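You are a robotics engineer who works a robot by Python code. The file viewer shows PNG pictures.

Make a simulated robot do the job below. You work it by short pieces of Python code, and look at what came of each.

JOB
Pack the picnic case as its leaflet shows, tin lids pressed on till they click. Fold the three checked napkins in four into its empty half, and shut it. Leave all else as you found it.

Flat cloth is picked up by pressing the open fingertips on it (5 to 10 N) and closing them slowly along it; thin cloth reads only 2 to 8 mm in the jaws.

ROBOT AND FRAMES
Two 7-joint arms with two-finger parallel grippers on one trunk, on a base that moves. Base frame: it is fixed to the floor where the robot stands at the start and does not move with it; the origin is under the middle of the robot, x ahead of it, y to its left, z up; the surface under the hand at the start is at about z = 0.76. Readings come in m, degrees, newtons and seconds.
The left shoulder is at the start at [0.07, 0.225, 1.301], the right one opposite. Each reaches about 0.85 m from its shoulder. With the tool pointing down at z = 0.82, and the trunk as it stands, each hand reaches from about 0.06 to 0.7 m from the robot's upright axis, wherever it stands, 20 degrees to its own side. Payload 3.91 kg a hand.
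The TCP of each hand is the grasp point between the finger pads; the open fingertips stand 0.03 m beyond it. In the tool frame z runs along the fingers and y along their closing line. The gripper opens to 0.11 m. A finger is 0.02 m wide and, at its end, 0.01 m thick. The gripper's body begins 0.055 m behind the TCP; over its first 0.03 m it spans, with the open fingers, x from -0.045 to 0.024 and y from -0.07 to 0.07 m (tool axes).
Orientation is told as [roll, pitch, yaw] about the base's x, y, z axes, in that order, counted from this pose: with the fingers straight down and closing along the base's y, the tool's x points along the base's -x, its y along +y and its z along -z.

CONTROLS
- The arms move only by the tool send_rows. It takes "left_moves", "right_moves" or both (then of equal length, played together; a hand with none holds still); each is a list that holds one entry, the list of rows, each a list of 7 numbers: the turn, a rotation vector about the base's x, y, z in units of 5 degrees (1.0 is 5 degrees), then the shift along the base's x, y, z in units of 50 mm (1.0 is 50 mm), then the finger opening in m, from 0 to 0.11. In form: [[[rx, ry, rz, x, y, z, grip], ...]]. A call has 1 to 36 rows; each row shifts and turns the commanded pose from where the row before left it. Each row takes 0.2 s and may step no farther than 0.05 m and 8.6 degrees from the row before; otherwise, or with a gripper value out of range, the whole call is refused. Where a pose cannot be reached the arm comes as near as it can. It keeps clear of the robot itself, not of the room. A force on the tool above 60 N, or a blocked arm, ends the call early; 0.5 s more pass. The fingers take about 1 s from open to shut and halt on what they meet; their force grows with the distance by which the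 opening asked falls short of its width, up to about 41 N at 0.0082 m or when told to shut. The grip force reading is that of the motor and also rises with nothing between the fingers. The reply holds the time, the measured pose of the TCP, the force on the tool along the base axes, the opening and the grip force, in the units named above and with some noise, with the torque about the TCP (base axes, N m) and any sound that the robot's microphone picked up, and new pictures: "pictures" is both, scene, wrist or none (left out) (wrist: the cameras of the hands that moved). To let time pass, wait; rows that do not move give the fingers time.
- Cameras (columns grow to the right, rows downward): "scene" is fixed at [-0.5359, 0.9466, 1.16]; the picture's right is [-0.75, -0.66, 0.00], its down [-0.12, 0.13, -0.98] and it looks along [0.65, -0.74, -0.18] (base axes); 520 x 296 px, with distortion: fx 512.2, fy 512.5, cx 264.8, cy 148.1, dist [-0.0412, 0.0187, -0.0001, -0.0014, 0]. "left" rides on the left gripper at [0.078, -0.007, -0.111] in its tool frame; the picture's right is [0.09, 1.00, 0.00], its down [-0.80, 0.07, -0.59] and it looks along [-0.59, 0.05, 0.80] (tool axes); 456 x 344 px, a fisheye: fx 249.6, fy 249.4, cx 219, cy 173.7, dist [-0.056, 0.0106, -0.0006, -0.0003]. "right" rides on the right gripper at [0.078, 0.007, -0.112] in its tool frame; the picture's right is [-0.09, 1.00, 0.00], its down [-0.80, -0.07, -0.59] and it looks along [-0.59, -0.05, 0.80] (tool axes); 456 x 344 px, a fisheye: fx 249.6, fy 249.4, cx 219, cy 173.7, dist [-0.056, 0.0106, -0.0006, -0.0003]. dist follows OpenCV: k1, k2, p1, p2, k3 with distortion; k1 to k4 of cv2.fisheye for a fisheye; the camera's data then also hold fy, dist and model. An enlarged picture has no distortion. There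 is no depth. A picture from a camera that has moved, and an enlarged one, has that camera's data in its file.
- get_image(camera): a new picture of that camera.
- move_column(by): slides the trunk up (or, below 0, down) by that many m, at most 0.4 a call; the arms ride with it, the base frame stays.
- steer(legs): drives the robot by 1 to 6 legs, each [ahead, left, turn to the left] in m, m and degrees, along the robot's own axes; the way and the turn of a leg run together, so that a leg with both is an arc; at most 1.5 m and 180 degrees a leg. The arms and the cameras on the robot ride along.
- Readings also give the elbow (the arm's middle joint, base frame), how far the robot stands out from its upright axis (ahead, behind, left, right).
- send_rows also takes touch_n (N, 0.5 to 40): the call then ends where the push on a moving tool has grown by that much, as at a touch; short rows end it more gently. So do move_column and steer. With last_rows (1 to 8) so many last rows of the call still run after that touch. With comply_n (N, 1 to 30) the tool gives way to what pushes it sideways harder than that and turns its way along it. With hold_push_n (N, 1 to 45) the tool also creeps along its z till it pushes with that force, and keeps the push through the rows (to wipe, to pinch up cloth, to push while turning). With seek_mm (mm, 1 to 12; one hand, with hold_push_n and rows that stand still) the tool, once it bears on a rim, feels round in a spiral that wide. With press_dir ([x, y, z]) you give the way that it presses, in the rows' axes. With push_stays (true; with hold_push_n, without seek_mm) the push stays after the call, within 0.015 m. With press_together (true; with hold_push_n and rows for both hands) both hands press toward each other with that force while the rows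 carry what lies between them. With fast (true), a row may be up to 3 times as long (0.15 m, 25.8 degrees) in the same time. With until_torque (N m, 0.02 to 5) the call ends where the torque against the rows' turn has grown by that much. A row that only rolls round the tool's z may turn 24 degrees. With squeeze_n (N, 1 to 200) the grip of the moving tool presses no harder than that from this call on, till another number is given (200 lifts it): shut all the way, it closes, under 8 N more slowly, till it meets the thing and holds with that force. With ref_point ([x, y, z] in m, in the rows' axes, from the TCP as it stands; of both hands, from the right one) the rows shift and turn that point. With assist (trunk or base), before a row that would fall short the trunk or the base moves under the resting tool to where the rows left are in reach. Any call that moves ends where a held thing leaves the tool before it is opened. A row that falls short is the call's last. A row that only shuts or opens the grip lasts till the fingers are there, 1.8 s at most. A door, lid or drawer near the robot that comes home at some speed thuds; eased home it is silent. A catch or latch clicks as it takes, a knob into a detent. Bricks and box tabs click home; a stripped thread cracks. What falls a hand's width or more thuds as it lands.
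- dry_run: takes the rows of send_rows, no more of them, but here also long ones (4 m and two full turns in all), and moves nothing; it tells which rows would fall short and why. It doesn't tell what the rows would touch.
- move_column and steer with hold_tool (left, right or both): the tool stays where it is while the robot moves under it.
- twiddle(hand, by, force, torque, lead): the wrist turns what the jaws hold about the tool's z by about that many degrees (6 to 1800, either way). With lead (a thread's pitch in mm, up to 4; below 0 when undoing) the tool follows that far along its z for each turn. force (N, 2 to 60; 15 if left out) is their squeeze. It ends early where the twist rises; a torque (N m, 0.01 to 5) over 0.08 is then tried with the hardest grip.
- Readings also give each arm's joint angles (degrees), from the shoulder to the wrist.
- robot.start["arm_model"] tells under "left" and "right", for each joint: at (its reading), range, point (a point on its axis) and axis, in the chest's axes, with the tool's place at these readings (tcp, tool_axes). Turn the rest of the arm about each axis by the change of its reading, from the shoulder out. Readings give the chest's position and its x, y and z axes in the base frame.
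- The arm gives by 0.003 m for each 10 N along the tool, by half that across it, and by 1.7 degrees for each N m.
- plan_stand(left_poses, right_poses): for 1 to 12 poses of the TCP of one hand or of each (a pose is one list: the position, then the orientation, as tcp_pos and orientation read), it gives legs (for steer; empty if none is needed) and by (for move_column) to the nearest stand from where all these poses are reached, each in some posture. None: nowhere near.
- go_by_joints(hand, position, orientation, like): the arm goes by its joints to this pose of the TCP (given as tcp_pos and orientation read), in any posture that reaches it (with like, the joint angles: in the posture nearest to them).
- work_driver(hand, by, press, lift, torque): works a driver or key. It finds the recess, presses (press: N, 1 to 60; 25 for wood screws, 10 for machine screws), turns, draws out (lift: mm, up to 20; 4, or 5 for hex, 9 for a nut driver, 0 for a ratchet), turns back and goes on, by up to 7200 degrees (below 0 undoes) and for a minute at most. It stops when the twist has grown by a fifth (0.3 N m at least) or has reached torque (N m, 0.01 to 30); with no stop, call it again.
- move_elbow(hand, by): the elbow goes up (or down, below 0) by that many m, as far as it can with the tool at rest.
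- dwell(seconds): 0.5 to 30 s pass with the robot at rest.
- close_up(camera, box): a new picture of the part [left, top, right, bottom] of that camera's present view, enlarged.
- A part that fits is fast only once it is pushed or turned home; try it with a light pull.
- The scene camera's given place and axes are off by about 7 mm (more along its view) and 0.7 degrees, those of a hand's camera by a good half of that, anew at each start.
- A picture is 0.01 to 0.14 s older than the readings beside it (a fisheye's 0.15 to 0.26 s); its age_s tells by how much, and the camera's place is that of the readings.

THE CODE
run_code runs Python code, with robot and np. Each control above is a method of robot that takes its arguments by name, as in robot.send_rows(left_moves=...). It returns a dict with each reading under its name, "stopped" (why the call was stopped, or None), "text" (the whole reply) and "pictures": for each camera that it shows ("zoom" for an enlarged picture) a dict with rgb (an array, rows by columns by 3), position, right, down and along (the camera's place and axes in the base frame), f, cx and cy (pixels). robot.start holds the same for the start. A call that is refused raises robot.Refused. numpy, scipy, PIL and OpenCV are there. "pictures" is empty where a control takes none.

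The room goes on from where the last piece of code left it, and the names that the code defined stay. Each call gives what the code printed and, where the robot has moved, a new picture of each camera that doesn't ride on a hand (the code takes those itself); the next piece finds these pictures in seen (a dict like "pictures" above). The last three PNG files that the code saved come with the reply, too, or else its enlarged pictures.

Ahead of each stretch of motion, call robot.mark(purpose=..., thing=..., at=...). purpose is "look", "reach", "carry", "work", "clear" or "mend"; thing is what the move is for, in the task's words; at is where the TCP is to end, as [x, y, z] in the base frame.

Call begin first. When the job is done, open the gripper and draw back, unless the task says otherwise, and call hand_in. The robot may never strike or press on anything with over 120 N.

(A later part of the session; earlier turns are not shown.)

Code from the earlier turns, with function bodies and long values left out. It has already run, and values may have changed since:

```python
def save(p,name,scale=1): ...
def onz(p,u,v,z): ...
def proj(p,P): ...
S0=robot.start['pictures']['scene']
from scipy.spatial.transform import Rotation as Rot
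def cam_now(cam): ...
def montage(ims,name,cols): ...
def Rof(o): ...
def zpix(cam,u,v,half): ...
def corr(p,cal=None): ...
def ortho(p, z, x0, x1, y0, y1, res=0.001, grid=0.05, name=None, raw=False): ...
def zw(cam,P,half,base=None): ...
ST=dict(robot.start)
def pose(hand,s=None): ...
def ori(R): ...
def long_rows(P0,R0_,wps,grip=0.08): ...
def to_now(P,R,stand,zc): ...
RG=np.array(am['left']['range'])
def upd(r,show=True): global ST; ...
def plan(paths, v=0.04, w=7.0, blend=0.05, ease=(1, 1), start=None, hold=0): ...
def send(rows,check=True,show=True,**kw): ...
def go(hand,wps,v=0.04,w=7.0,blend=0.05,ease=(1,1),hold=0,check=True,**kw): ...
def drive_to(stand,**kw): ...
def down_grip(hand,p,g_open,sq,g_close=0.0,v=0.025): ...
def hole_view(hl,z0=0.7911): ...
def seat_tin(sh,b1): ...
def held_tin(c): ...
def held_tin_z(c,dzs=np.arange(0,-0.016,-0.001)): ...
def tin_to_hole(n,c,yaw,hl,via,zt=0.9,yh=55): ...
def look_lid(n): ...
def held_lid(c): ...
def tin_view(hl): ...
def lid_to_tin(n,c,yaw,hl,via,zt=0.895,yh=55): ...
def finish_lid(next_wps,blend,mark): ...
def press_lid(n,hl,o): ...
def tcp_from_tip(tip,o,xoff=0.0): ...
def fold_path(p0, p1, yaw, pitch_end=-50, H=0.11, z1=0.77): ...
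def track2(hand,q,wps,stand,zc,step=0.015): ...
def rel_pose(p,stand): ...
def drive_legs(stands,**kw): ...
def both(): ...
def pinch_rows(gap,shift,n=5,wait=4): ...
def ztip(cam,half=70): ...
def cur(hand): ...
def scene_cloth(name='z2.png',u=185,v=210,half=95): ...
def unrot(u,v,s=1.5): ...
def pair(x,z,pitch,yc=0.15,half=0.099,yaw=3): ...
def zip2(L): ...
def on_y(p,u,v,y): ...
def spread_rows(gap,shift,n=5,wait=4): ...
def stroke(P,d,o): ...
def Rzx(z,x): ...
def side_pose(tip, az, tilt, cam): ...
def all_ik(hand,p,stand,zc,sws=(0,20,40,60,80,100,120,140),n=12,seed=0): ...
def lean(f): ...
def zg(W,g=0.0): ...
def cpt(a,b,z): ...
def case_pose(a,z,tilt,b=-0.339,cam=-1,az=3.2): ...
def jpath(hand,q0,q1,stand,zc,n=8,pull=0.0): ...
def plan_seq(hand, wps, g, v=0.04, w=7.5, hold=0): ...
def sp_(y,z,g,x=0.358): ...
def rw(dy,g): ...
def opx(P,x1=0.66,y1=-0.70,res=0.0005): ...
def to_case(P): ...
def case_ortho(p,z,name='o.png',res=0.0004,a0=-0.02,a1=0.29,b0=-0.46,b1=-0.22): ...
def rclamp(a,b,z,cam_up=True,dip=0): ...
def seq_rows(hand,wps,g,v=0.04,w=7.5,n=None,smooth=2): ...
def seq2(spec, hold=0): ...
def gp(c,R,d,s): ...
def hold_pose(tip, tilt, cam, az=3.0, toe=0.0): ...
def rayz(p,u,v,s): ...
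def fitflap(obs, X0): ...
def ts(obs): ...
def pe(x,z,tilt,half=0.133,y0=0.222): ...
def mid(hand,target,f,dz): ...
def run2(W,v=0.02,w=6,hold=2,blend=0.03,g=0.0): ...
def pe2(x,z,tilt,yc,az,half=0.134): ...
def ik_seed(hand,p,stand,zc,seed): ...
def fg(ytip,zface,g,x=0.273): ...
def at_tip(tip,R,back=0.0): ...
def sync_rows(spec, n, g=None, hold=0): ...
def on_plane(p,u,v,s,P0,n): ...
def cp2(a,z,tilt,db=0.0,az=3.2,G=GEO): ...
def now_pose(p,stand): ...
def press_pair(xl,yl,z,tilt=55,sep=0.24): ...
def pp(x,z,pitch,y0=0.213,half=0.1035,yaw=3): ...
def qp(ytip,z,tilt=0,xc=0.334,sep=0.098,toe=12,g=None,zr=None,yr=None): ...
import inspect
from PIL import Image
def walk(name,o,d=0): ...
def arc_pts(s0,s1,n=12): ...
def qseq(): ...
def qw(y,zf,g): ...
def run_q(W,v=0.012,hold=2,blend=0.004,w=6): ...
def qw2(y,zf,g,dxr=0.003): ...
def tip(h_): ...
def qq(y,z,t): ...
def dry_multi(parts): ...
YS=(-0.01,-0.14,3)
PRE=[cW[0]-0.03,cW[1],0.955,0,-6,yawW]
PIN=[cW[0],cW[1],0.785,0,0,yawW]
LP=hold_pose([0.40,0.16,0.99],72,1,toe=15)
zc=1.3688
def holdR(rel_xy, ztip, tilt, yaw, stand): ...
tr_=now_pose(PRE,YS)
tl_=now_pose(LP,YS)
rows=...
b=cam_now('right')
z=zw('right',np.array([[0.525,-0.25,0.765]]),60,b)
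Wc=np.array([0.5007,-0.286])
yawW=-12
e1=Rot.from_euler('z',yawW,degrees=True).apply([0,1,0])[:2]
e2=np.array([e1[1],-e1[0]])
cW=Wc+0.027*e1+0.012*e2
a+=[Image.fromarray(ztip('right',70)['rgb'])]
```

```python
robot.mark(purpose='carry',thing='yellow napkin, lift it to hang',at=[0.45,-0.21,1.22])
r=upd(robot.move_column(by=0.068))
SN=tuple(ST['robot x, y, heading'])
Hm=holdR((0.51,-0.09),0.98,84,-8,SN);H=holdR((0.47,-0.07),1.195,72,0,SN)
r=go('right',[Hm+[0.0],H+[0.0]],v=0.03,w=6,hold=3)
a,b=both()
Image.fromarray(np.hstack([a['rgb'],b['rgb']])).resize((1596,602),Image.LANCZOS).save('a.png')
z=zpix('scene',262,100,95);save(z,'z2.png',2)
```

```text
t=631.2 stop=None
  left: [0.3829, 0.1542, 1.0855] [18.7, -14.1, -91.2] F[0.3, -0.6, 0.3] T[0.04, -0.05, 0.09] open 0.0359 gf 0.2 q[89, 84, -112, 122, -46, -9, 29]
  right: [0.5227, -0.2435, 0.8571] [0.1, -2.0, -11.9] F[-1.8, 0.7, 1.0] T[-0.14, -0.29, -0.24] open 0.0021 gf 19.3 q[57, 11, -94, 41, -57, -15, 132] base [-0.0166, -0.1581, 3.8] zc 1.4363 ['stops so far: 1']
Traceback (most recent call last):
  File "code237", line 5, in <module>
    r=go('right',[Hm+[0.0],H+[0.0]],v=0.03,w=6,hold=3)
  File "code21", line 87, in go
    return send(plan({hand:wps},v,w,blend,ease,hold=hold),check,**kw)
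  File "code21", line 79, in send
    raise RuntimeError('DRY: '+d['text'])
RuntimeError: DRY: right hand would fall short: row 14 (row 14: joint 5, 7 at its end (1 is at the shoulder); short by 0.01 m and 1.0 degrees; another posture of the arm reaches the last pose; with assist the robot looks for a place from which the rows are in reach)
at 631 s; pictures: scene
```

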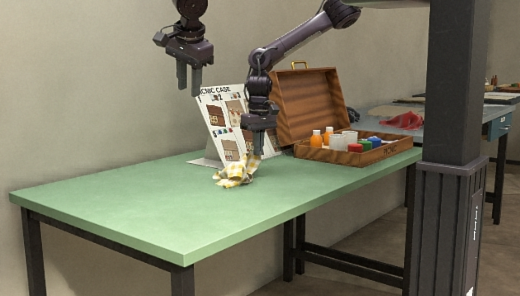

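```python
for tilt,yaw in((72,25),(65,30),(60,40)):
    Hm=holdR((0.51,-0.09),0.98,84,0,SN);H=holdR((0.47,-0.07),1.195,tilt,yaw,SN)
    rows=plan({'right':[Hm+[0.0],H+[0.0]]},v=0.03,w=6,hold=3)
    t=robot.dry_run(right_moves=[rows['right']])['text'];print(tilt,yaw,t)
    if 'every row' in t: break
r=send(rows)
a,b=both()
Image.fromarray(np.hstack([a['rgb'],b['rgb']])).resize((1596,602),Image.LANCZOS).save('a.png')
z=zpix('scene',262,100,95);save(z,'z2.png',2)
```

```text
72 25 every row is in reach
t=635.8 stop=None
  left: [0.3825, 0.1541, 1.0855] [18.7, -14.1, -91.2] F[0.9, 0.0, 1.1] T[-0.04, 0.21, 0.15] open 0.0359 gf 0.0 q[89, 84, -112, 122, -46, -9, 29]
  right: [0.4471, -0.1992, 1.2237] [-7.6, -16.2, 29.6] F[-0.1, 2.8, 1.1] T[-0.45, 0.06, -0.36] open 0.0021 gf 19.0 q[117, 26, -110, 116, -72, 0, 154] base [-0.0166, -0.1581, 3.8] zc 1.4361 ["right joints allow a turn about the tool's z of: [20.0, -340.0]", 'stops so far: 1']
at 639 s; pictures: scene, a.png, z2.png
```

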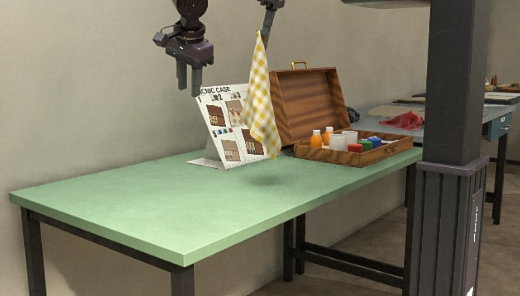

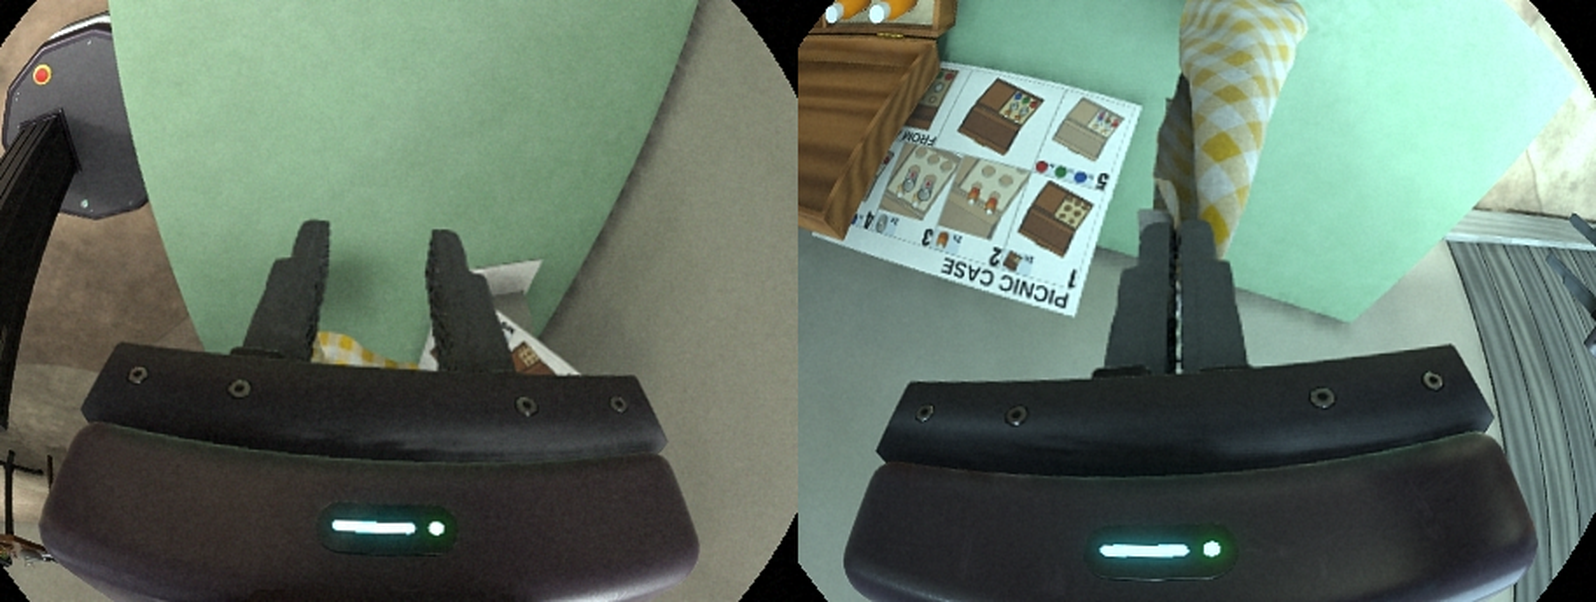

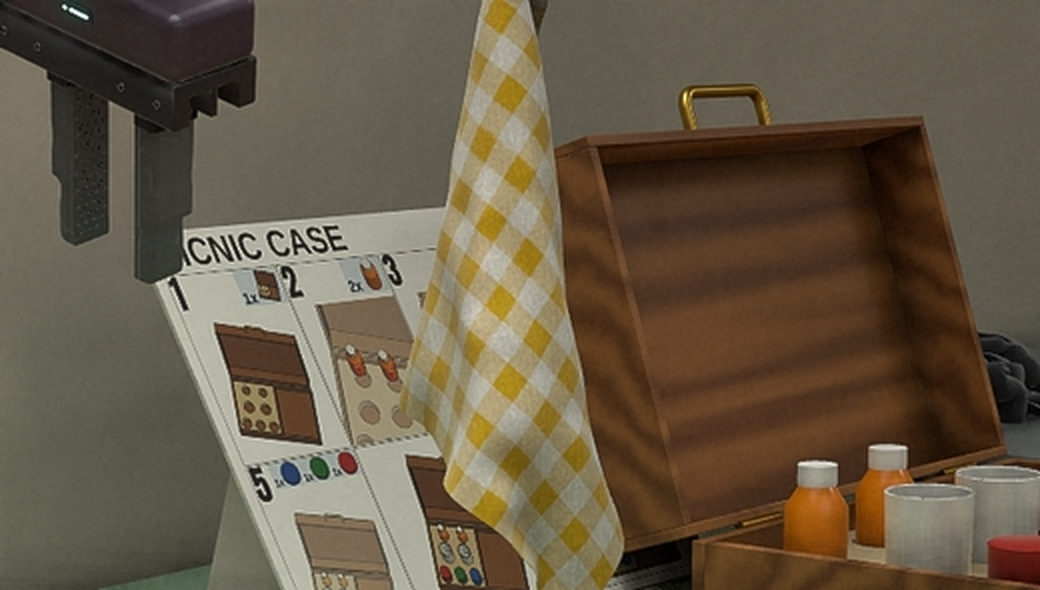

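```python
z=zpix('scene',262,125,65);save(z,'z2.png',2);YS1=z
zr=zpix('right',245,60,70);zr['cam']='right';YR1=zr
zl=zpix('left',205,195,50)
montage([Image.fromarray(zr['rgb']).resize((760,760),Image.LANCZOS),Image.fromarray(zl['rgb']).resize((760,760),Image.LANCZOS)],'m.png',2)
```

```text
at 639 s; pictures: z2.png, m.png
```

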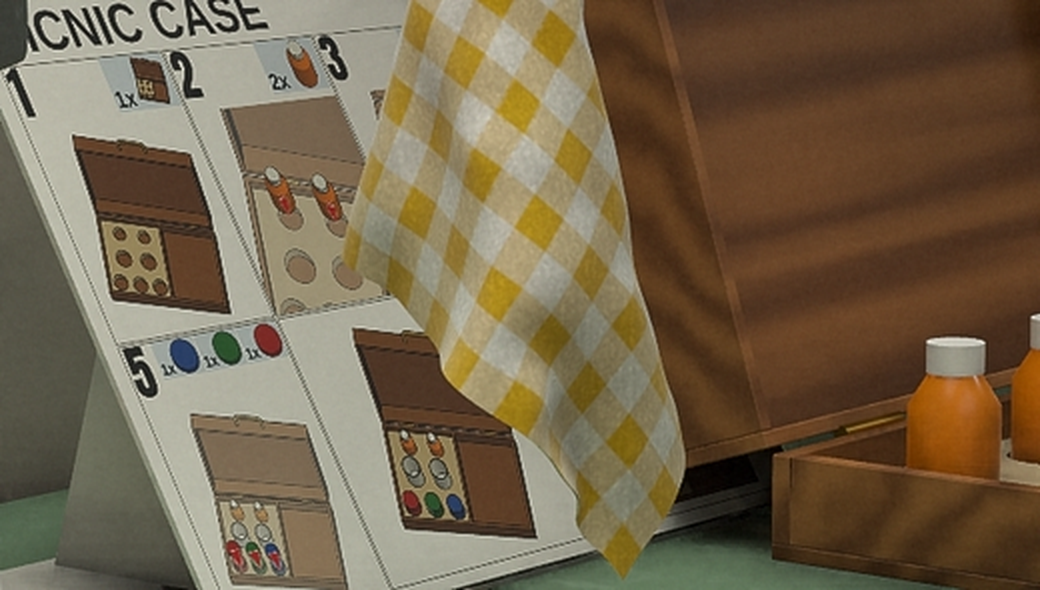

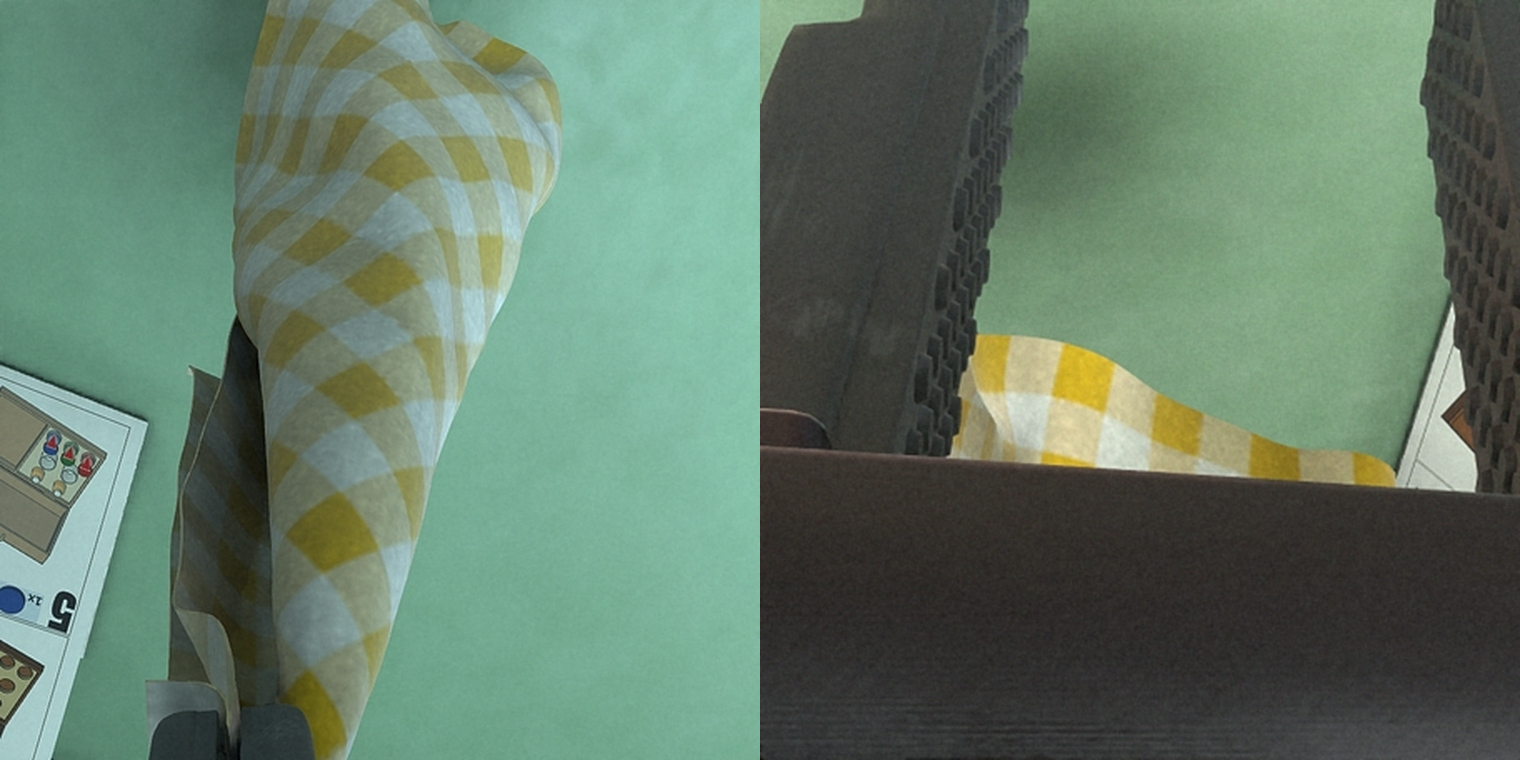

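```python
print(RG)
P,R_=pose('right')
for ang in(60,100,130,150,-160):
    n=int(abs(ang)/12)+1
    rows=[[float(x) for x in R_[:,2]*ang/n/5]+[0,0,0,0.0]]*n
    print(ang,robot.dry_run(right_moves=[rows])['text'][:160])
# where is corner B?
for L in(0.26,0.28,0.30):
    q=corr(YR1);s=760/YR1['rgb'].shape[0]
    d=onz(q,190/s,368/s,0.9)-q['position'];d/=np.linalg.norm(d);T=tip('right')
    # point on the ray at distance L from the finger tip
    f=lambda t:np.linalg.norm(q['position']+d*t-T)-L
    from scipy.optimize import brentq
    t=brentq(f,0.15,0.7);print(L,q['position']+d*t-T)
```

```text
[[ -66.  170.]
 [ -23.  147.]
 [-147.  147.]
 [   2.  144.]
 [ -84.   84.]
 [-115.  115.]
 [-172.  172.]]
60 right hand would fall short: row 3, 4, 5, 6 (row 3: joint 5, 7 at its end (1 is at the shoulder); short by 0.002 m and 7.0 degrees; another posture of the arm r
100 right hand would fall short: row 3, 4, 5, 6, 7, 8, 9 (row 3: joint 5, 7 at its end (1 is at the shoulder); short by 0.001 m and 11.0 degrees; another posture of
130 right hand would fall short: row 3, 4, 5, 6, 7, 8, 9, 10, 11 (row 3: joint 5, 7 at its end (1 is at the shoulder); short by 0.002 m and 12.0 degrees; another po
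150 right hand would fall short: row 3, 4, 5, 6, 7, 8, 9, 10, 11, 12, 13 (row 3: joint 5, 7 at its end (1 is at the shoulder); short by 0.001 m and 12.0 degrees; an
-160 every row is in reach
0.26 [ 0.0661 -0.0183 -0.2508]
0.28 [ 0.075  -0.0176 -0.2692]
0.3 [ 0.084  -0.0169 -0.2875]
at 639 s; pictures: scene
```

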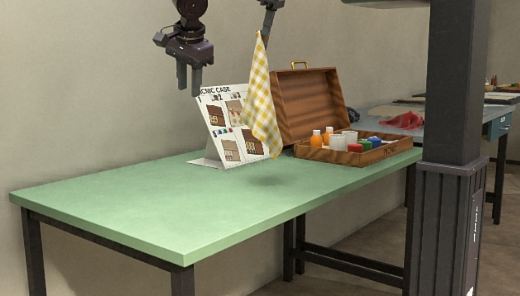

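```python
def relp(x,y,z,stand):
    return np.array([stand[0],stand[1],0])+Rot.from_euler('z',stand[2],degrees=True).apply([x,y,z])
wr=[holdR((0.47,-0.07),1.195,t_,y_,SN) for t_,y_ in((74,70),(76,115),(78,160),(78,198))]
LV=hold_pose(relp(0.40,0.13,0.99,SN),84,1,az=SN[2],toe=45)
rows=seq2({'right':(wr,0.0,0.04,8),'left':([LV],0.036,0.03,6)})
print(len(rows['left']),robot.dry_run(left_moves=[rows['left']],right_moves=[rows['right']])['text'])
```

```text
24 every row is in reach
at 639 s; pictures: scene
```

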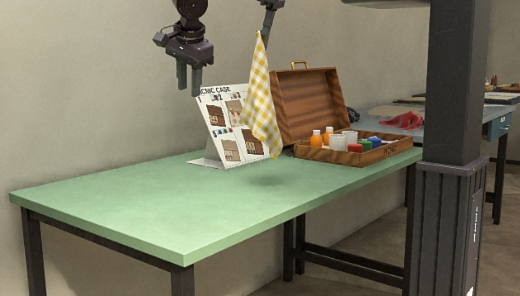

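```python
robot.mark(purpose='reach',thing='yellow napkin, second corner',at=[0.21,0.17,0.95])
r=send(rows,check=False)
r=drive_to((-0.19,0.195,3))
SN=tuple(ST['robot x, y, heading'])
a,b=both()
Image.fromarray(np.hstack([a['rgb'],b['rgb']])).resize((1596,602),Image.LANCZOS).save('a.png')
u,v=proj(corr(S0),np.array([tip('right')-[0,0,0.24]]))[0];print(u,v,tip('right'),tip('left'))
z=zpix('scene',u,v,110);save(z,'z2.png',2)
```

```text
t=644.4 stop=None
  left: [0.3688, 0.0186, 1.0104] [8.5, -44.4, -92.1] F[-0.8, 0.0, 0.6] T[-0.02, 0.03, 0.18] open 0.0359 gf 0.1 q[72, 65, -116, 107, -21, 15, 34]
  right: [0.4504, -0.1969, 1.2243] [3.7, 11.2, -157.6] F[0.1, -0.2, 0.4] T[-0.05, 0.15, -0.25] open 0.0021 gf 19.6 q[132, 18, -128, 114, -53, 15, -17] base [-0.0166, -0.1581, 3.8] zc 1.4367 ["left joints allow a turn about the tool's z of: [210.0, -140.0]", "right joints allow a turn about the tool's z of: [200.0, -160.0]", 'stops so far: 1']
t=647.5 stop=None
  left: [0.2019, 0.3544, 1.0111] [8.4, -44.3, -92.7] F[-0.2, -0.1, 1.3] T[0.01, 0.04, 0.26] open 0.0359 gf 0.1 q[72, 65, -116, 107, -21, 15, 34]
  right: [0.2823, 0.1377, 1.2234] [3.4, 11.2, -158.4] F[-2.8, -0.4, 1.8] T[-0.04, -0.41, -0.08] open 0.0021 gf 19.3 q[132, 18, -128, 114, -53, 15, -17] base [-0.1829, 0.1848, 2.9] zc 1.4367 ['stops so far: 1']
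223.3813352697448 140.1049791412755 [0.2884 0.1382 1.194 ] [0.2053 0.3335 0.9899]
at 651 s; pictures: scene, a.png, z2.png
```

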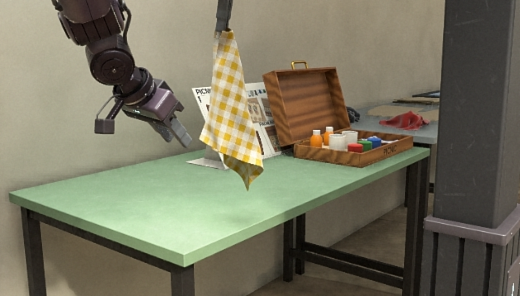

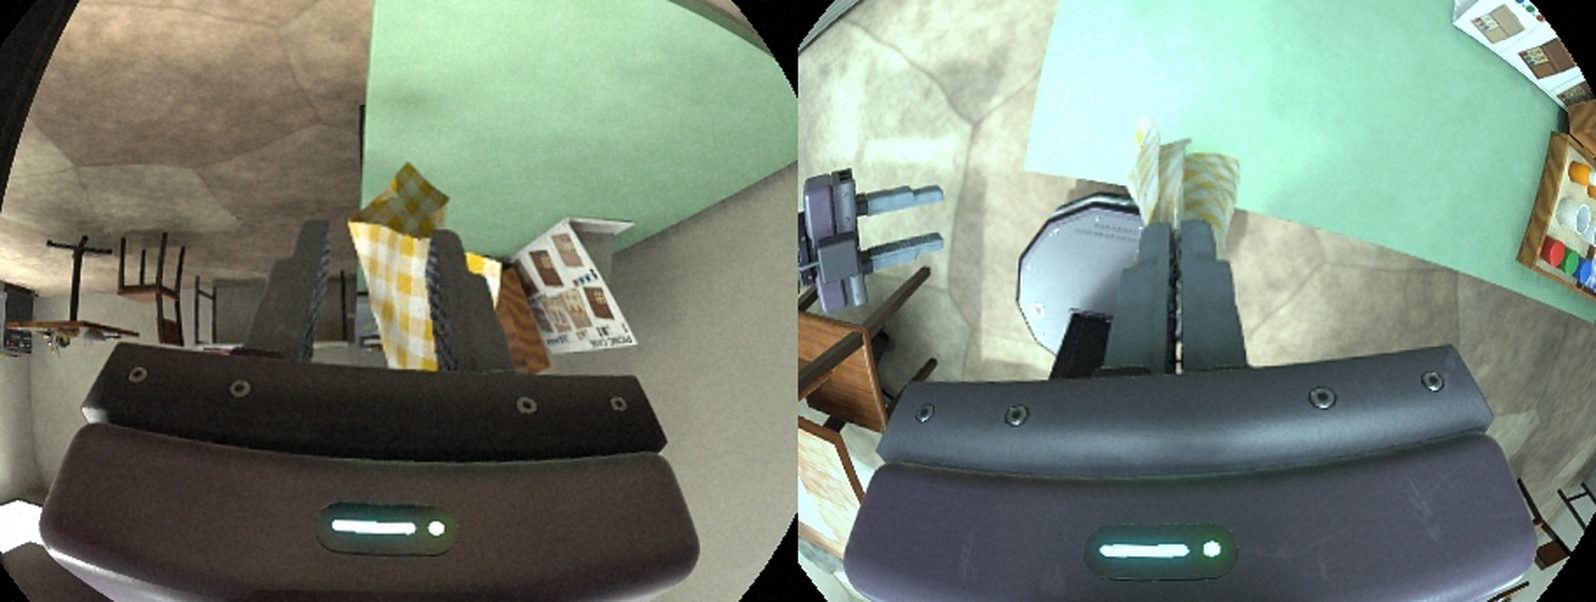

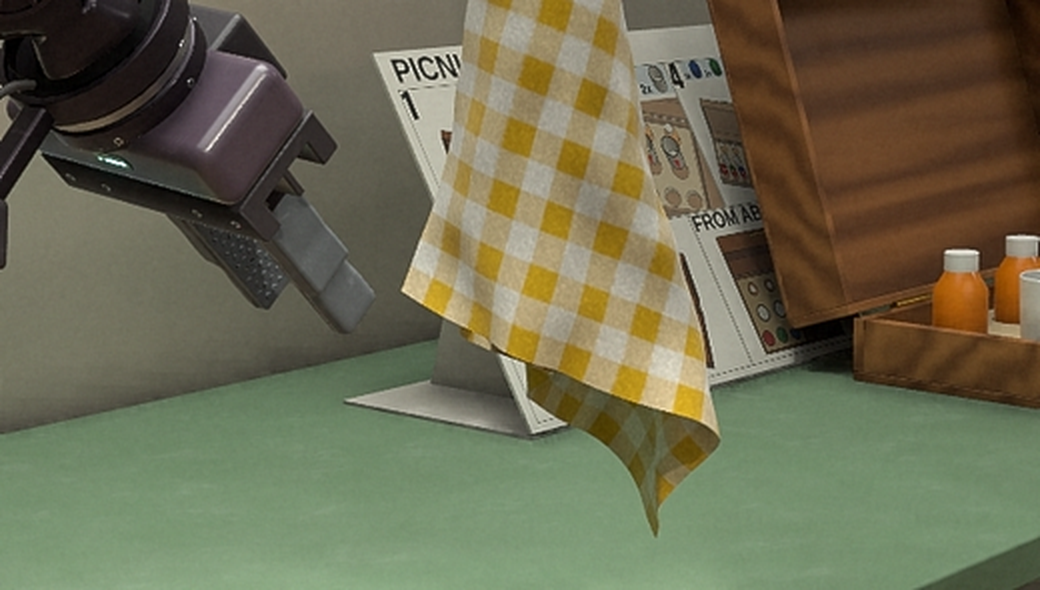

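```python
zs=zpix('scene',215,150,35);zs['cam']='scene'
zr=zpix('right',218,95,42);zr['cam']='right'
zl=zpix('left',245,140,55);zl['cam']='left'
save(zs,'z2.png',2)
montage([Image.fromarray(zr['rgb']).resize((760,760),Image.LANCZOS),Image.fromarray(zl['rgb']).resize((760,760),Image.LANCZOS)],'m.png',2)
```

```text
at 652 s; pictures: z2.png, m.png
```

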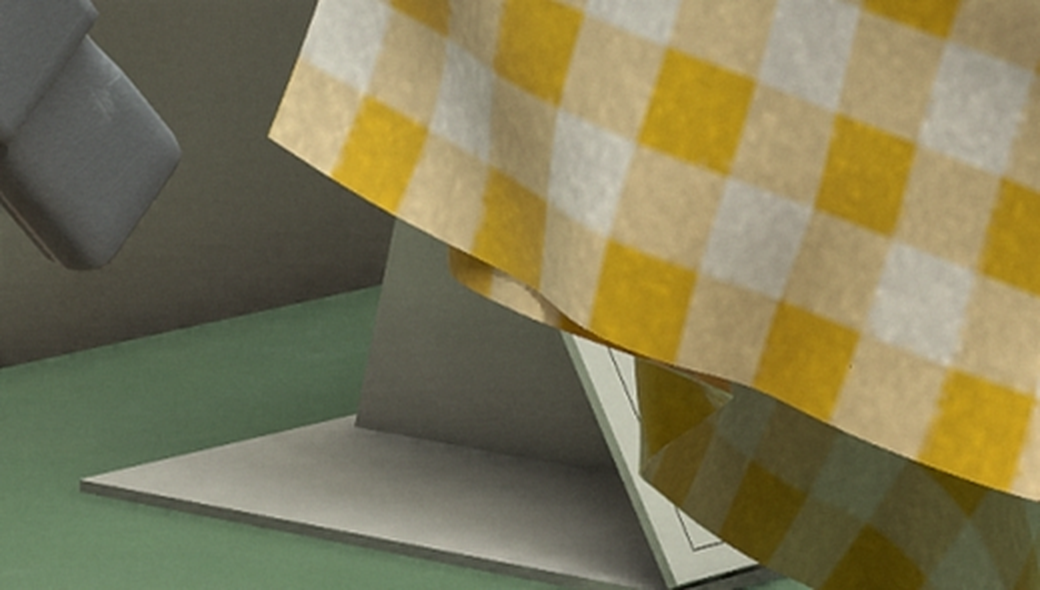

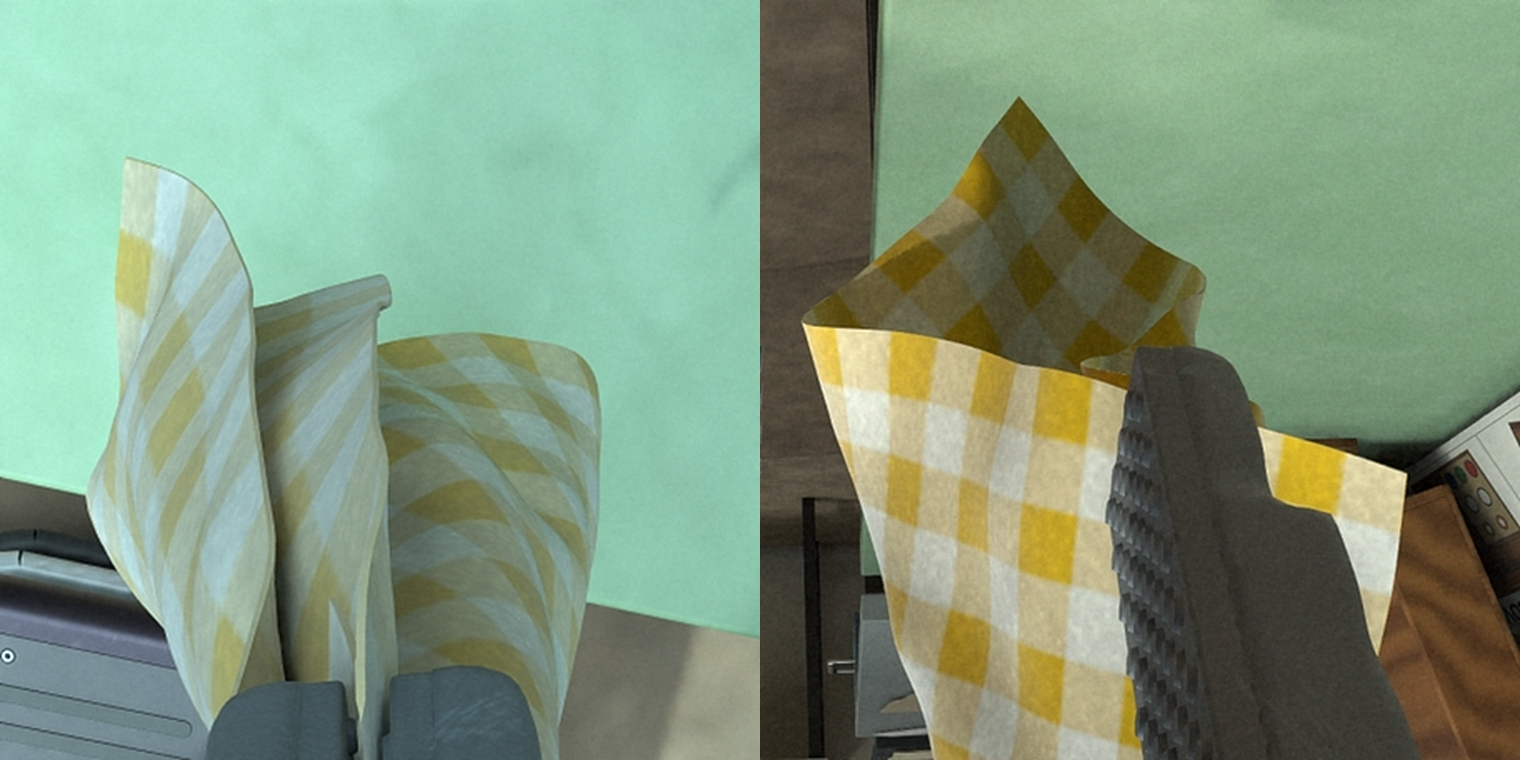

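```python
sr=760/zr['rgb'].shape[0];sl=760/zl['rgb'].shape[0];T=tip('right')
Bc=ts([(zs,2,268,137),(zl,sl,647,473),(zr,sr,127,158)]);print('B',Bc,Bc[0]-T)
Ac=ts([(zs,2,450,262),(zr,sr,385,280)]);print('A',Ac,Ac[0]-T)
Dc=ts([(zl,sl,259,97),(z|{'cam':'scene'},2,657,537)]);print('D',Dc,Dc[0]-T)
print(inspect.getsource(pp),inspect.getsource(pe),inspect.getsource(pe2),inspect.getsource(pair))
```

```text
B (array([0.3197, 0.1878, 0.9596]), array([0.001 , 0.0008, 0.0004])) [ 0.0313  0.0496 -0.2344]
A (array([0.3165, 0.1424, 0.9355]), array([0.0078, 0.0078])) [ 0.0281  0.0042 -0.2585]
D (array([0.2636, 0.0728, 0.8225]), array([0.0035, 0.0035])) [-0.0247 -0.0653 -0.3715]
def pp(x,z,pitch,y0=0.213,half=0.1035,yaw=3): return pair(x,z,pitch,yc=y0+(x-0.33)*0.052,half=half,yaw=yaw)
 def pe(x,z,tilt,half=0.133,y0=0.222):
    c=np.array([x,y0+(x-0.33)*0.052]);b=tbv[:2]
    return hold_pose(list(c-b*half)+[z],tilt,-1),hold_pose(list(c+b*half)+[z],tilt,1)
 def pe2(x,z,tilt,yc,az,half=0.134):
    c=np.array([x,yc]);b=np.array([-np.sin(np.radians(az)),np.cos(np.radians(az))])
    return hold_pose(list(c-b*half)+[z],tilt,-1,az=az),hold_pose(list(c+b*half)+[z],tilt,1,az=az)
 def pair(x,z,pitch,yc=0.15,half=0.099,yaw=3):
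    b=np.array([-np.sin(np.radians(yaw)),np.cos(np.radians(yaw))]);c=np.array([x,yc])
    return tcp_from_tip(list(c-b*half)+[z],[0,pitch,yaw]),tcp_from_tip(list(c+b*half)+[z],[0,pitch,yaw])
at 652 s; pictures: none, as the robot has not moved
```

```python
zc=ST['chest position'][2]
def layR(x,z,pitch,yaw):
    p=pp(x,z,pitch)[0];R=Rof(p[3:])@Rot.from_euler('z',-(yaw-3),degrees=True).as_matrix()
    t=np.array(p[:3])+Rof(p[3:])[:,2]*0.03
    return list(t-R[:,2]*0.03)+list(ori(R))
for yawf in(-40,-25,-10,3):
    Wp=[holdR((0.47,-0.07),1.195,80,y_,SN) for y_ in(240,280)]+[layR(0.21,1.10,-10,-60)]+[layR(x,z,p_,yawf) for x,z,p_ in((0.178,1.02,-5),(0.178,0.978,-5),(0.255,0.972,-10),(0.335,0.937,-12),(0.405,0.89,-12),(0.33,0.84,-5),(0.275,0.7645,0))]
    rows=long_rows(*pose('right'),[(p[:3],Rof(p[3:])) for p in Wp],grip=0.0)
    print(yawf,robot.dry_run(right_moves=[rows])['text'][:200])
    print('   ',track2('right',np.array(ST['right_joint angles']),Wp,SN,zc))
```

```text
-40 every row is in reach
    (array([  64.7632,   -0.2649, -146.    ,   48.9953,  -30.9454,   10.0115,
       -158.7439]), 0, 1, (2, np.int64(3)), 0)
-25 every row is in reach
    (array([  65.5246,   -0.01  , -146.    ,   50.966 ,  -30.9132,    8.3849,
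       -171.    ]), 8, 1, (2, np.int64(3)), 0)
-10 right hand would fall short: row 7, 8, 9, 10 (row 7: joint 3, 7 at its end (1 is at the shoulder); short by 0.034 m and 1.0 degrees; another posture of the arm reaches the last pose; with assist the r
    (array([  68.581 ,   -0.5932, -146.    ,   58.584 ,  -33.3194,    1.0811,
       -171.    ]), 53, 1, (2, np.int64(3)), -1)
3 right hand would fall short: row 5, 6, 7, 8, 9, 10 (row 5: joint 3, 7 at its end (1 is at the shoulder); short by 0.011 m and 0.0 degrees; another posture of the arm reaches the last pose; with assist
    (array([  73.9979,    2.6595, -146.    ,   73.3181,  -30.4546,  -10.189 ,
       -171.    ]), 97, 1, (2, np.int64(3)), -1)
at 652 s; pictures: scene
```

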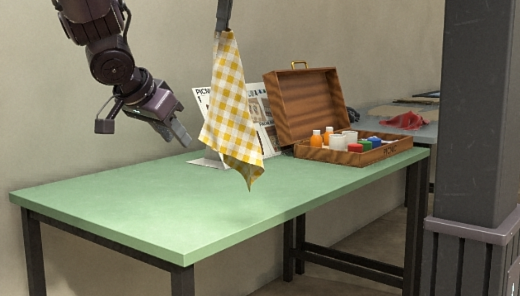

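```python
c_=0.015
obs=[(zs,2,np.array([(0,0),(1,0),(2,0),(0,1),(1,1),(2,1)])*c_,[(268,137),(330,175),(396,216),(295,60),(365,95),(430,128)]),
     (zl,sl,np.array([(0,0),(1,0),(0,1),(1,1)])*c_,[(647,473),(583,451),(640,537),(578,515)]),
     (zr,sr,np.array([(0,0),(0,1),(0,2),(1,0),(2,0),(1,1)])*c_,[(127,158),(160,166),(190,180),(121,228),(117,305),(153,240)])]
cB,RB,e=fitflap(obs,Bc[0]);print(cB,cB-T,'side',RB[:,0],'top',RB[:,1],'normal',RB[:,2],e)
print('flap az',np.degrees(np.arctan2(-RB[1,0],-RB[0,0])),'normal az',np.degrees(np.arctan2(RB[1,2],RB[0,2])))
```

```text
[0.3226 0.1872 0.9574] [ 0.0343  0.049  -0.2366] side [-0.9772 -0.0695 -0.2007] top [-0.1566 -0.4029  0.9018] normal [-0.1436  0.9126  0.3828] 7.595855691969444
flap az 4.069889879083486 normal az 98.93980072100389
at 652 s; pictures: none, as the robot has not moved
```

```python
PR0,RR0=pose('right');T0=tip('right')
def yawed(dy,shift=(0,0,0)):
    Z_=Rot.from_euler('z',dy,degrees=True).as_matrix();R=Z_@RR0;t=T0+np.array(shift)
    return list(t-R[:,2]*0.03)+list(ori(R)),t+Z_@(cB-T0),Z_@RB
for dy in(55,70,85):
  for sh in((0,0,0),(0.03,-0.03,0)):
    H,c,Rf=yawed(dy,sh);Rt=Rzx(Rf[:,0],-Rf[:,1])
    G0=gp(c,Rt,-0.07,0.012);G1=gp(c,Rt,0.024,0.012)
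    d=robot.dry_run(right_moves=[long_rows(*pose('right'),[(H[:3],Rof(H[3:]))]*2,grip=0.0)],left_moves=[long_rows(*pose('left'),[(p[:3],Rof(p[3:])) for p in(G0,G1)])])
    o=track2('left',np.array(ST['left_joint angles']),[G0,G1],SN,zc)
    print(dy,sh,np.round(G1,3),d['text'][:120],np.round(o[0]),o[1:])
```

```text
55 (0, 0, 0) [  0.274   0.195   0.969 -62.328 -64.392 -56.238] left hand would fall short: row 1, 2 (row 1: the arm is stretched; short by 0.01 m and 4.0 degrees; another posture of t [  54.    2. -121.   19.   -0.   91.   68.] (24, 1, (1, np.int64(4)), -4)
55 (0.03, -0.03, 0) [  0.304   0.165   0.969 -62.328 -64.392 -56.238] left hand would fall short: row 1, 2 (row 1: the arm is stretched; short by 0.028 m and 7.0 degrees; the last pose is in [  55.   -1. -120.   18.   -0.   89.   70.] (37, 16, (1, np.int64(4)), -1)
70 (0, 0, 0) [  0.26    0.189   0.969 -62.328 -64.392 -41.238] every row is in reach [  54.   19. -104.   50.  -19.   65.   53.] (0, 40, (1, np.int64(3)), 19)
70 (0.03, -0.03, 0) [  0.29    0.159   0.969 -62.328 -64.392 -41.238] every row is in reach [  54.    9. -105.   36.  -18.   70.   55.] (0, 32, (1, np.int64(2)), 9)
85 (0, 0, 0) [  0.247   0.18    0.969 -62.328 -64.392 -26.238] every row is in reach [ 47.  30. -99.  67.  -4.  47.  62.] (0, 47, (1, np.int64(3)), 30)
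85 (0.03, -0.03, 0) [  0.277   0.15    0.969 -62.328 -64.392 -26.238] every row is in reach [ 48.  22. -98.  59.  -6.  48.  63.] (0, 45, (1, np.int64(2)), 22)
at 652 s; pictures: scene
```

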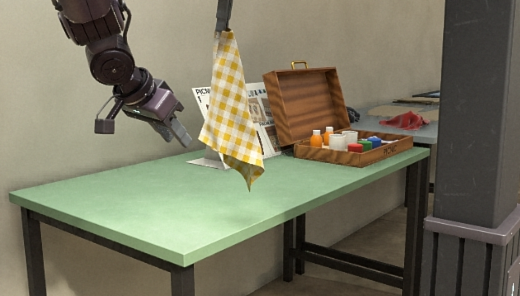

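```python
H,c,Rf=yawed(80);Rt=Rzx(Rf[:,0],-Rf[:,1]);G0=gp(c,Rt,-0.075,0.012)
r=send(seq2({'right':([yawed(40)[0],H],0.0,0.03,7),'left':([G0],0.036,0.03,6)},hold=3))
def views(c,hs=35,hl=55,hr=42):
    u,v=proj(corr(S0),np.array([c]))[0];zs=zpix('scene',u,v,hs);zs['cam']='scene'
    zl=zw('left',np.array([c]),hl);zl['cam']='left';zr=zw('right',np.array([c]),hr);zr['cam']='right'
    save(zs,'z2.png',2)
    montage([Image.fromarray(zl['rgb']).resize((760,760),Image.LANCZOS),Image.fromarray(zr['rgb']).resize((760,760),Image.LANCZOS)],'m.png',2)
    return zs,zl,zr
zs,zl,zr=views(c);print(c)
```

```text
t=655.3 stop=None
  left: [0.2606, 0.2825, 0.9898] [-62.0, -64.5, -31.4] F[-1.1, -0.6, 2.5] T[0.15, 0.12, 0.48] open 0.0359 gf 0.0 q[53, 39, -101, 66, -12, 61, 57]
  right: [0.2863, 0.1349, 1.2238] [3.5, 11.3, -78.5] F[-0.4, 1.7, 0.6] T[-0.34, 0.0, -0.11] open 0.0021 gf 19.0 q[127, 28, -128, 110, -49, 24, -106] base [-0.183, 0.1851, 2.9] zc 1.4367 ["left joints allow a turn about the tool's z of: [290.0, -170.0]", "right joints allow a turn about the tool's z of: [290.0, -70.0]", 'stops so far: 1']
[0.2461 0.1804 0.9574]
at 656 s; pictures: scene, z2.png, m.png
```

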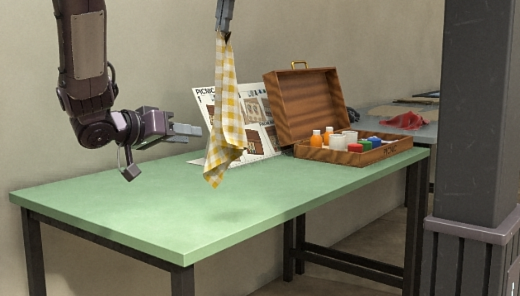

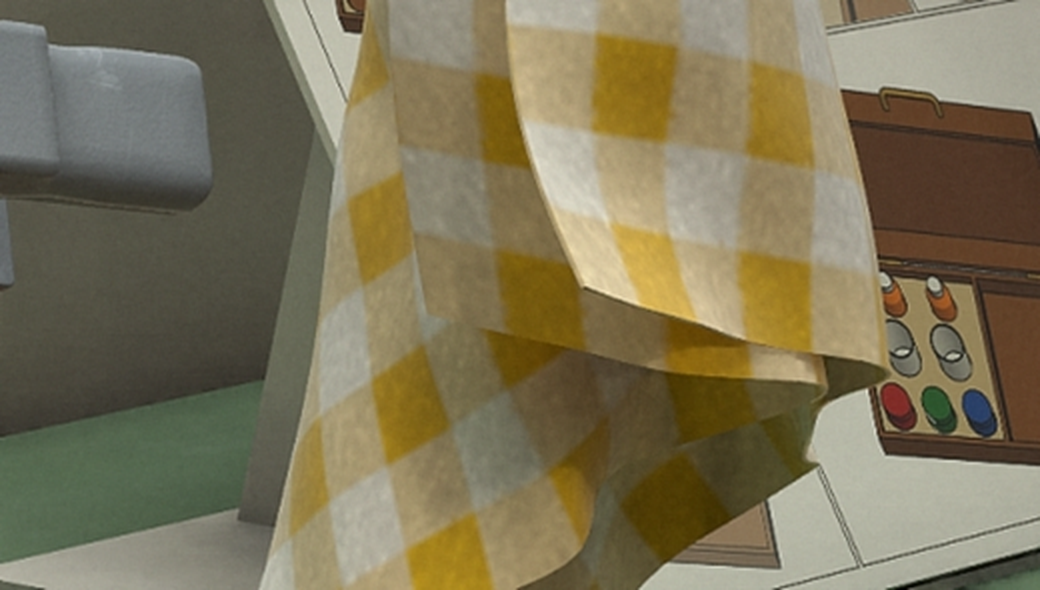

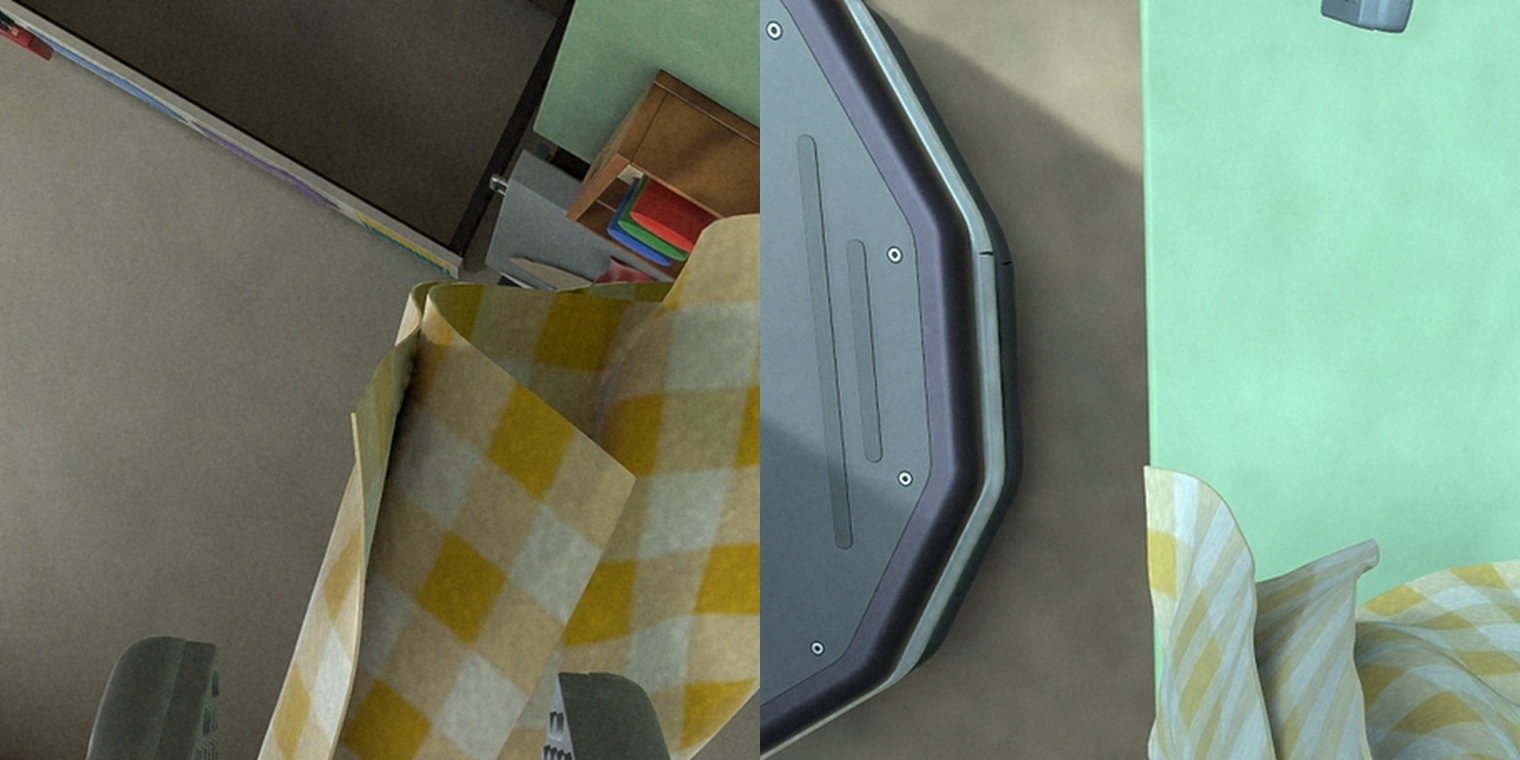

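```python
sr=760/zr['rgb'].shape[0];sl=760/zl['rgb'].shape[0];T=tip('right')
for nm,o in(('B l+r',[(zl,sl,353,413),(zr,sr,384,466)]),('B l+s',[(zl,sl,353,413),(zs,2,584,287)]),('B all',[(zl,sl,353,413),(zs,2,584,287),(zr,sr,384,466)]),('A l+s',[(zl,sl,635,478),(zs,2,430,315)])):
    X,e=ts(o);P,R_=pose('left');print(nm,X,e,'tool',R_.T@(X-P))
obs=[(zs,2,np.array([(0,0),(1,0),(2,0),(0,1),(0,2),(1,1),(2,1)])*c_,[(584,287),(655,305),(697,322),(550,208),(522,120),(610,226),(665,240)]),
     (zl,sl,np.array([(0,0)])*c_,[(353,413)]),
     (zr,sr,np.array([(0,0),(0,1),(0,2),(1,0),(2,0),(1,1)])*c_,[(384,466),(415,471),(440,480),(387,528),(390,592),(415,538)])]
cB2,RB2,e=fitflap(obs,c);print(cB2,e,'side',RB2[:,0],'top',RB2[:,1]);print('in tool',R_.T@(cB2-P),R_.T@RB2[:,0],R_.T@RB2[:,1])
```

```text
B l+r [0.2406 0.1747 0.9584] [0.0001 0.0001] tool [ 0.0115 -0.005   0.1134]
B l+s [0.2409 0.1729 0.9589] [0.0004 0.0004] tool [ 0.0106 -0.0049  0.115 ]
B all [0.2405 0.1742 0.9589] [0.0006 0.0008 0.0005] tool [ 0.011  -0.0053  0.1137]
A l+s [0.2881 0.1589 0.947 ] [0.0003 0.0003] tool [0.0008 0.0435 0.1264]
[0.2385 0.1763 0.9583] 6.864597164310951 side [ 0.1312 -0.9544 -0.268 ] top [ 0.562  -0.1511  0.8132]
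in tool [ 0.0128 -0.007   0.112 ] [-0.0204  0.2371  0.9713] [-0.9744  0.2128 -0.0724]
at 656 s; pictures: none, as the robot has not moved
```

```python
P,R_=pose('left');tg=P+R_@np.array([-0.0005,-0.001,0.1075])
r=go('left',[list(tg)+list(ori(R_))+[0.032]],v=0.02,hold=1)
zs,zl,zr=views(np.array([0.2405,0.165,0.96]),hl=70)
```

```text
t=657.6 stop=None
  left: [0.2492, 0.1773, 0.9688] [-62.2, -64.5, -31.3] F[-1.9, 0.3, 1.2] T[0.21, 0.12, 0.6] open 0.0328 gf 0.1 q[48, 27, -98, 64, -12, 51, 57]
  right: [0.2861, 0.1345, 1.2238] [3.5, 11.3, -78.5] F[-0.4, 1.7, 0.6] T[-0.33, 0.0, -0.11] open 0.0021 gf 19.0 q[127, 28, -128, 110, -49, 24, -106] base [-0.183, 0.1851, 2.9] zc 1.4367 ["left joints allow a turn about the tool's z of: [280.0, -170.0]", 'stops so far: 1']
at 658 s; pictures: scene, z2.png, m.png
```

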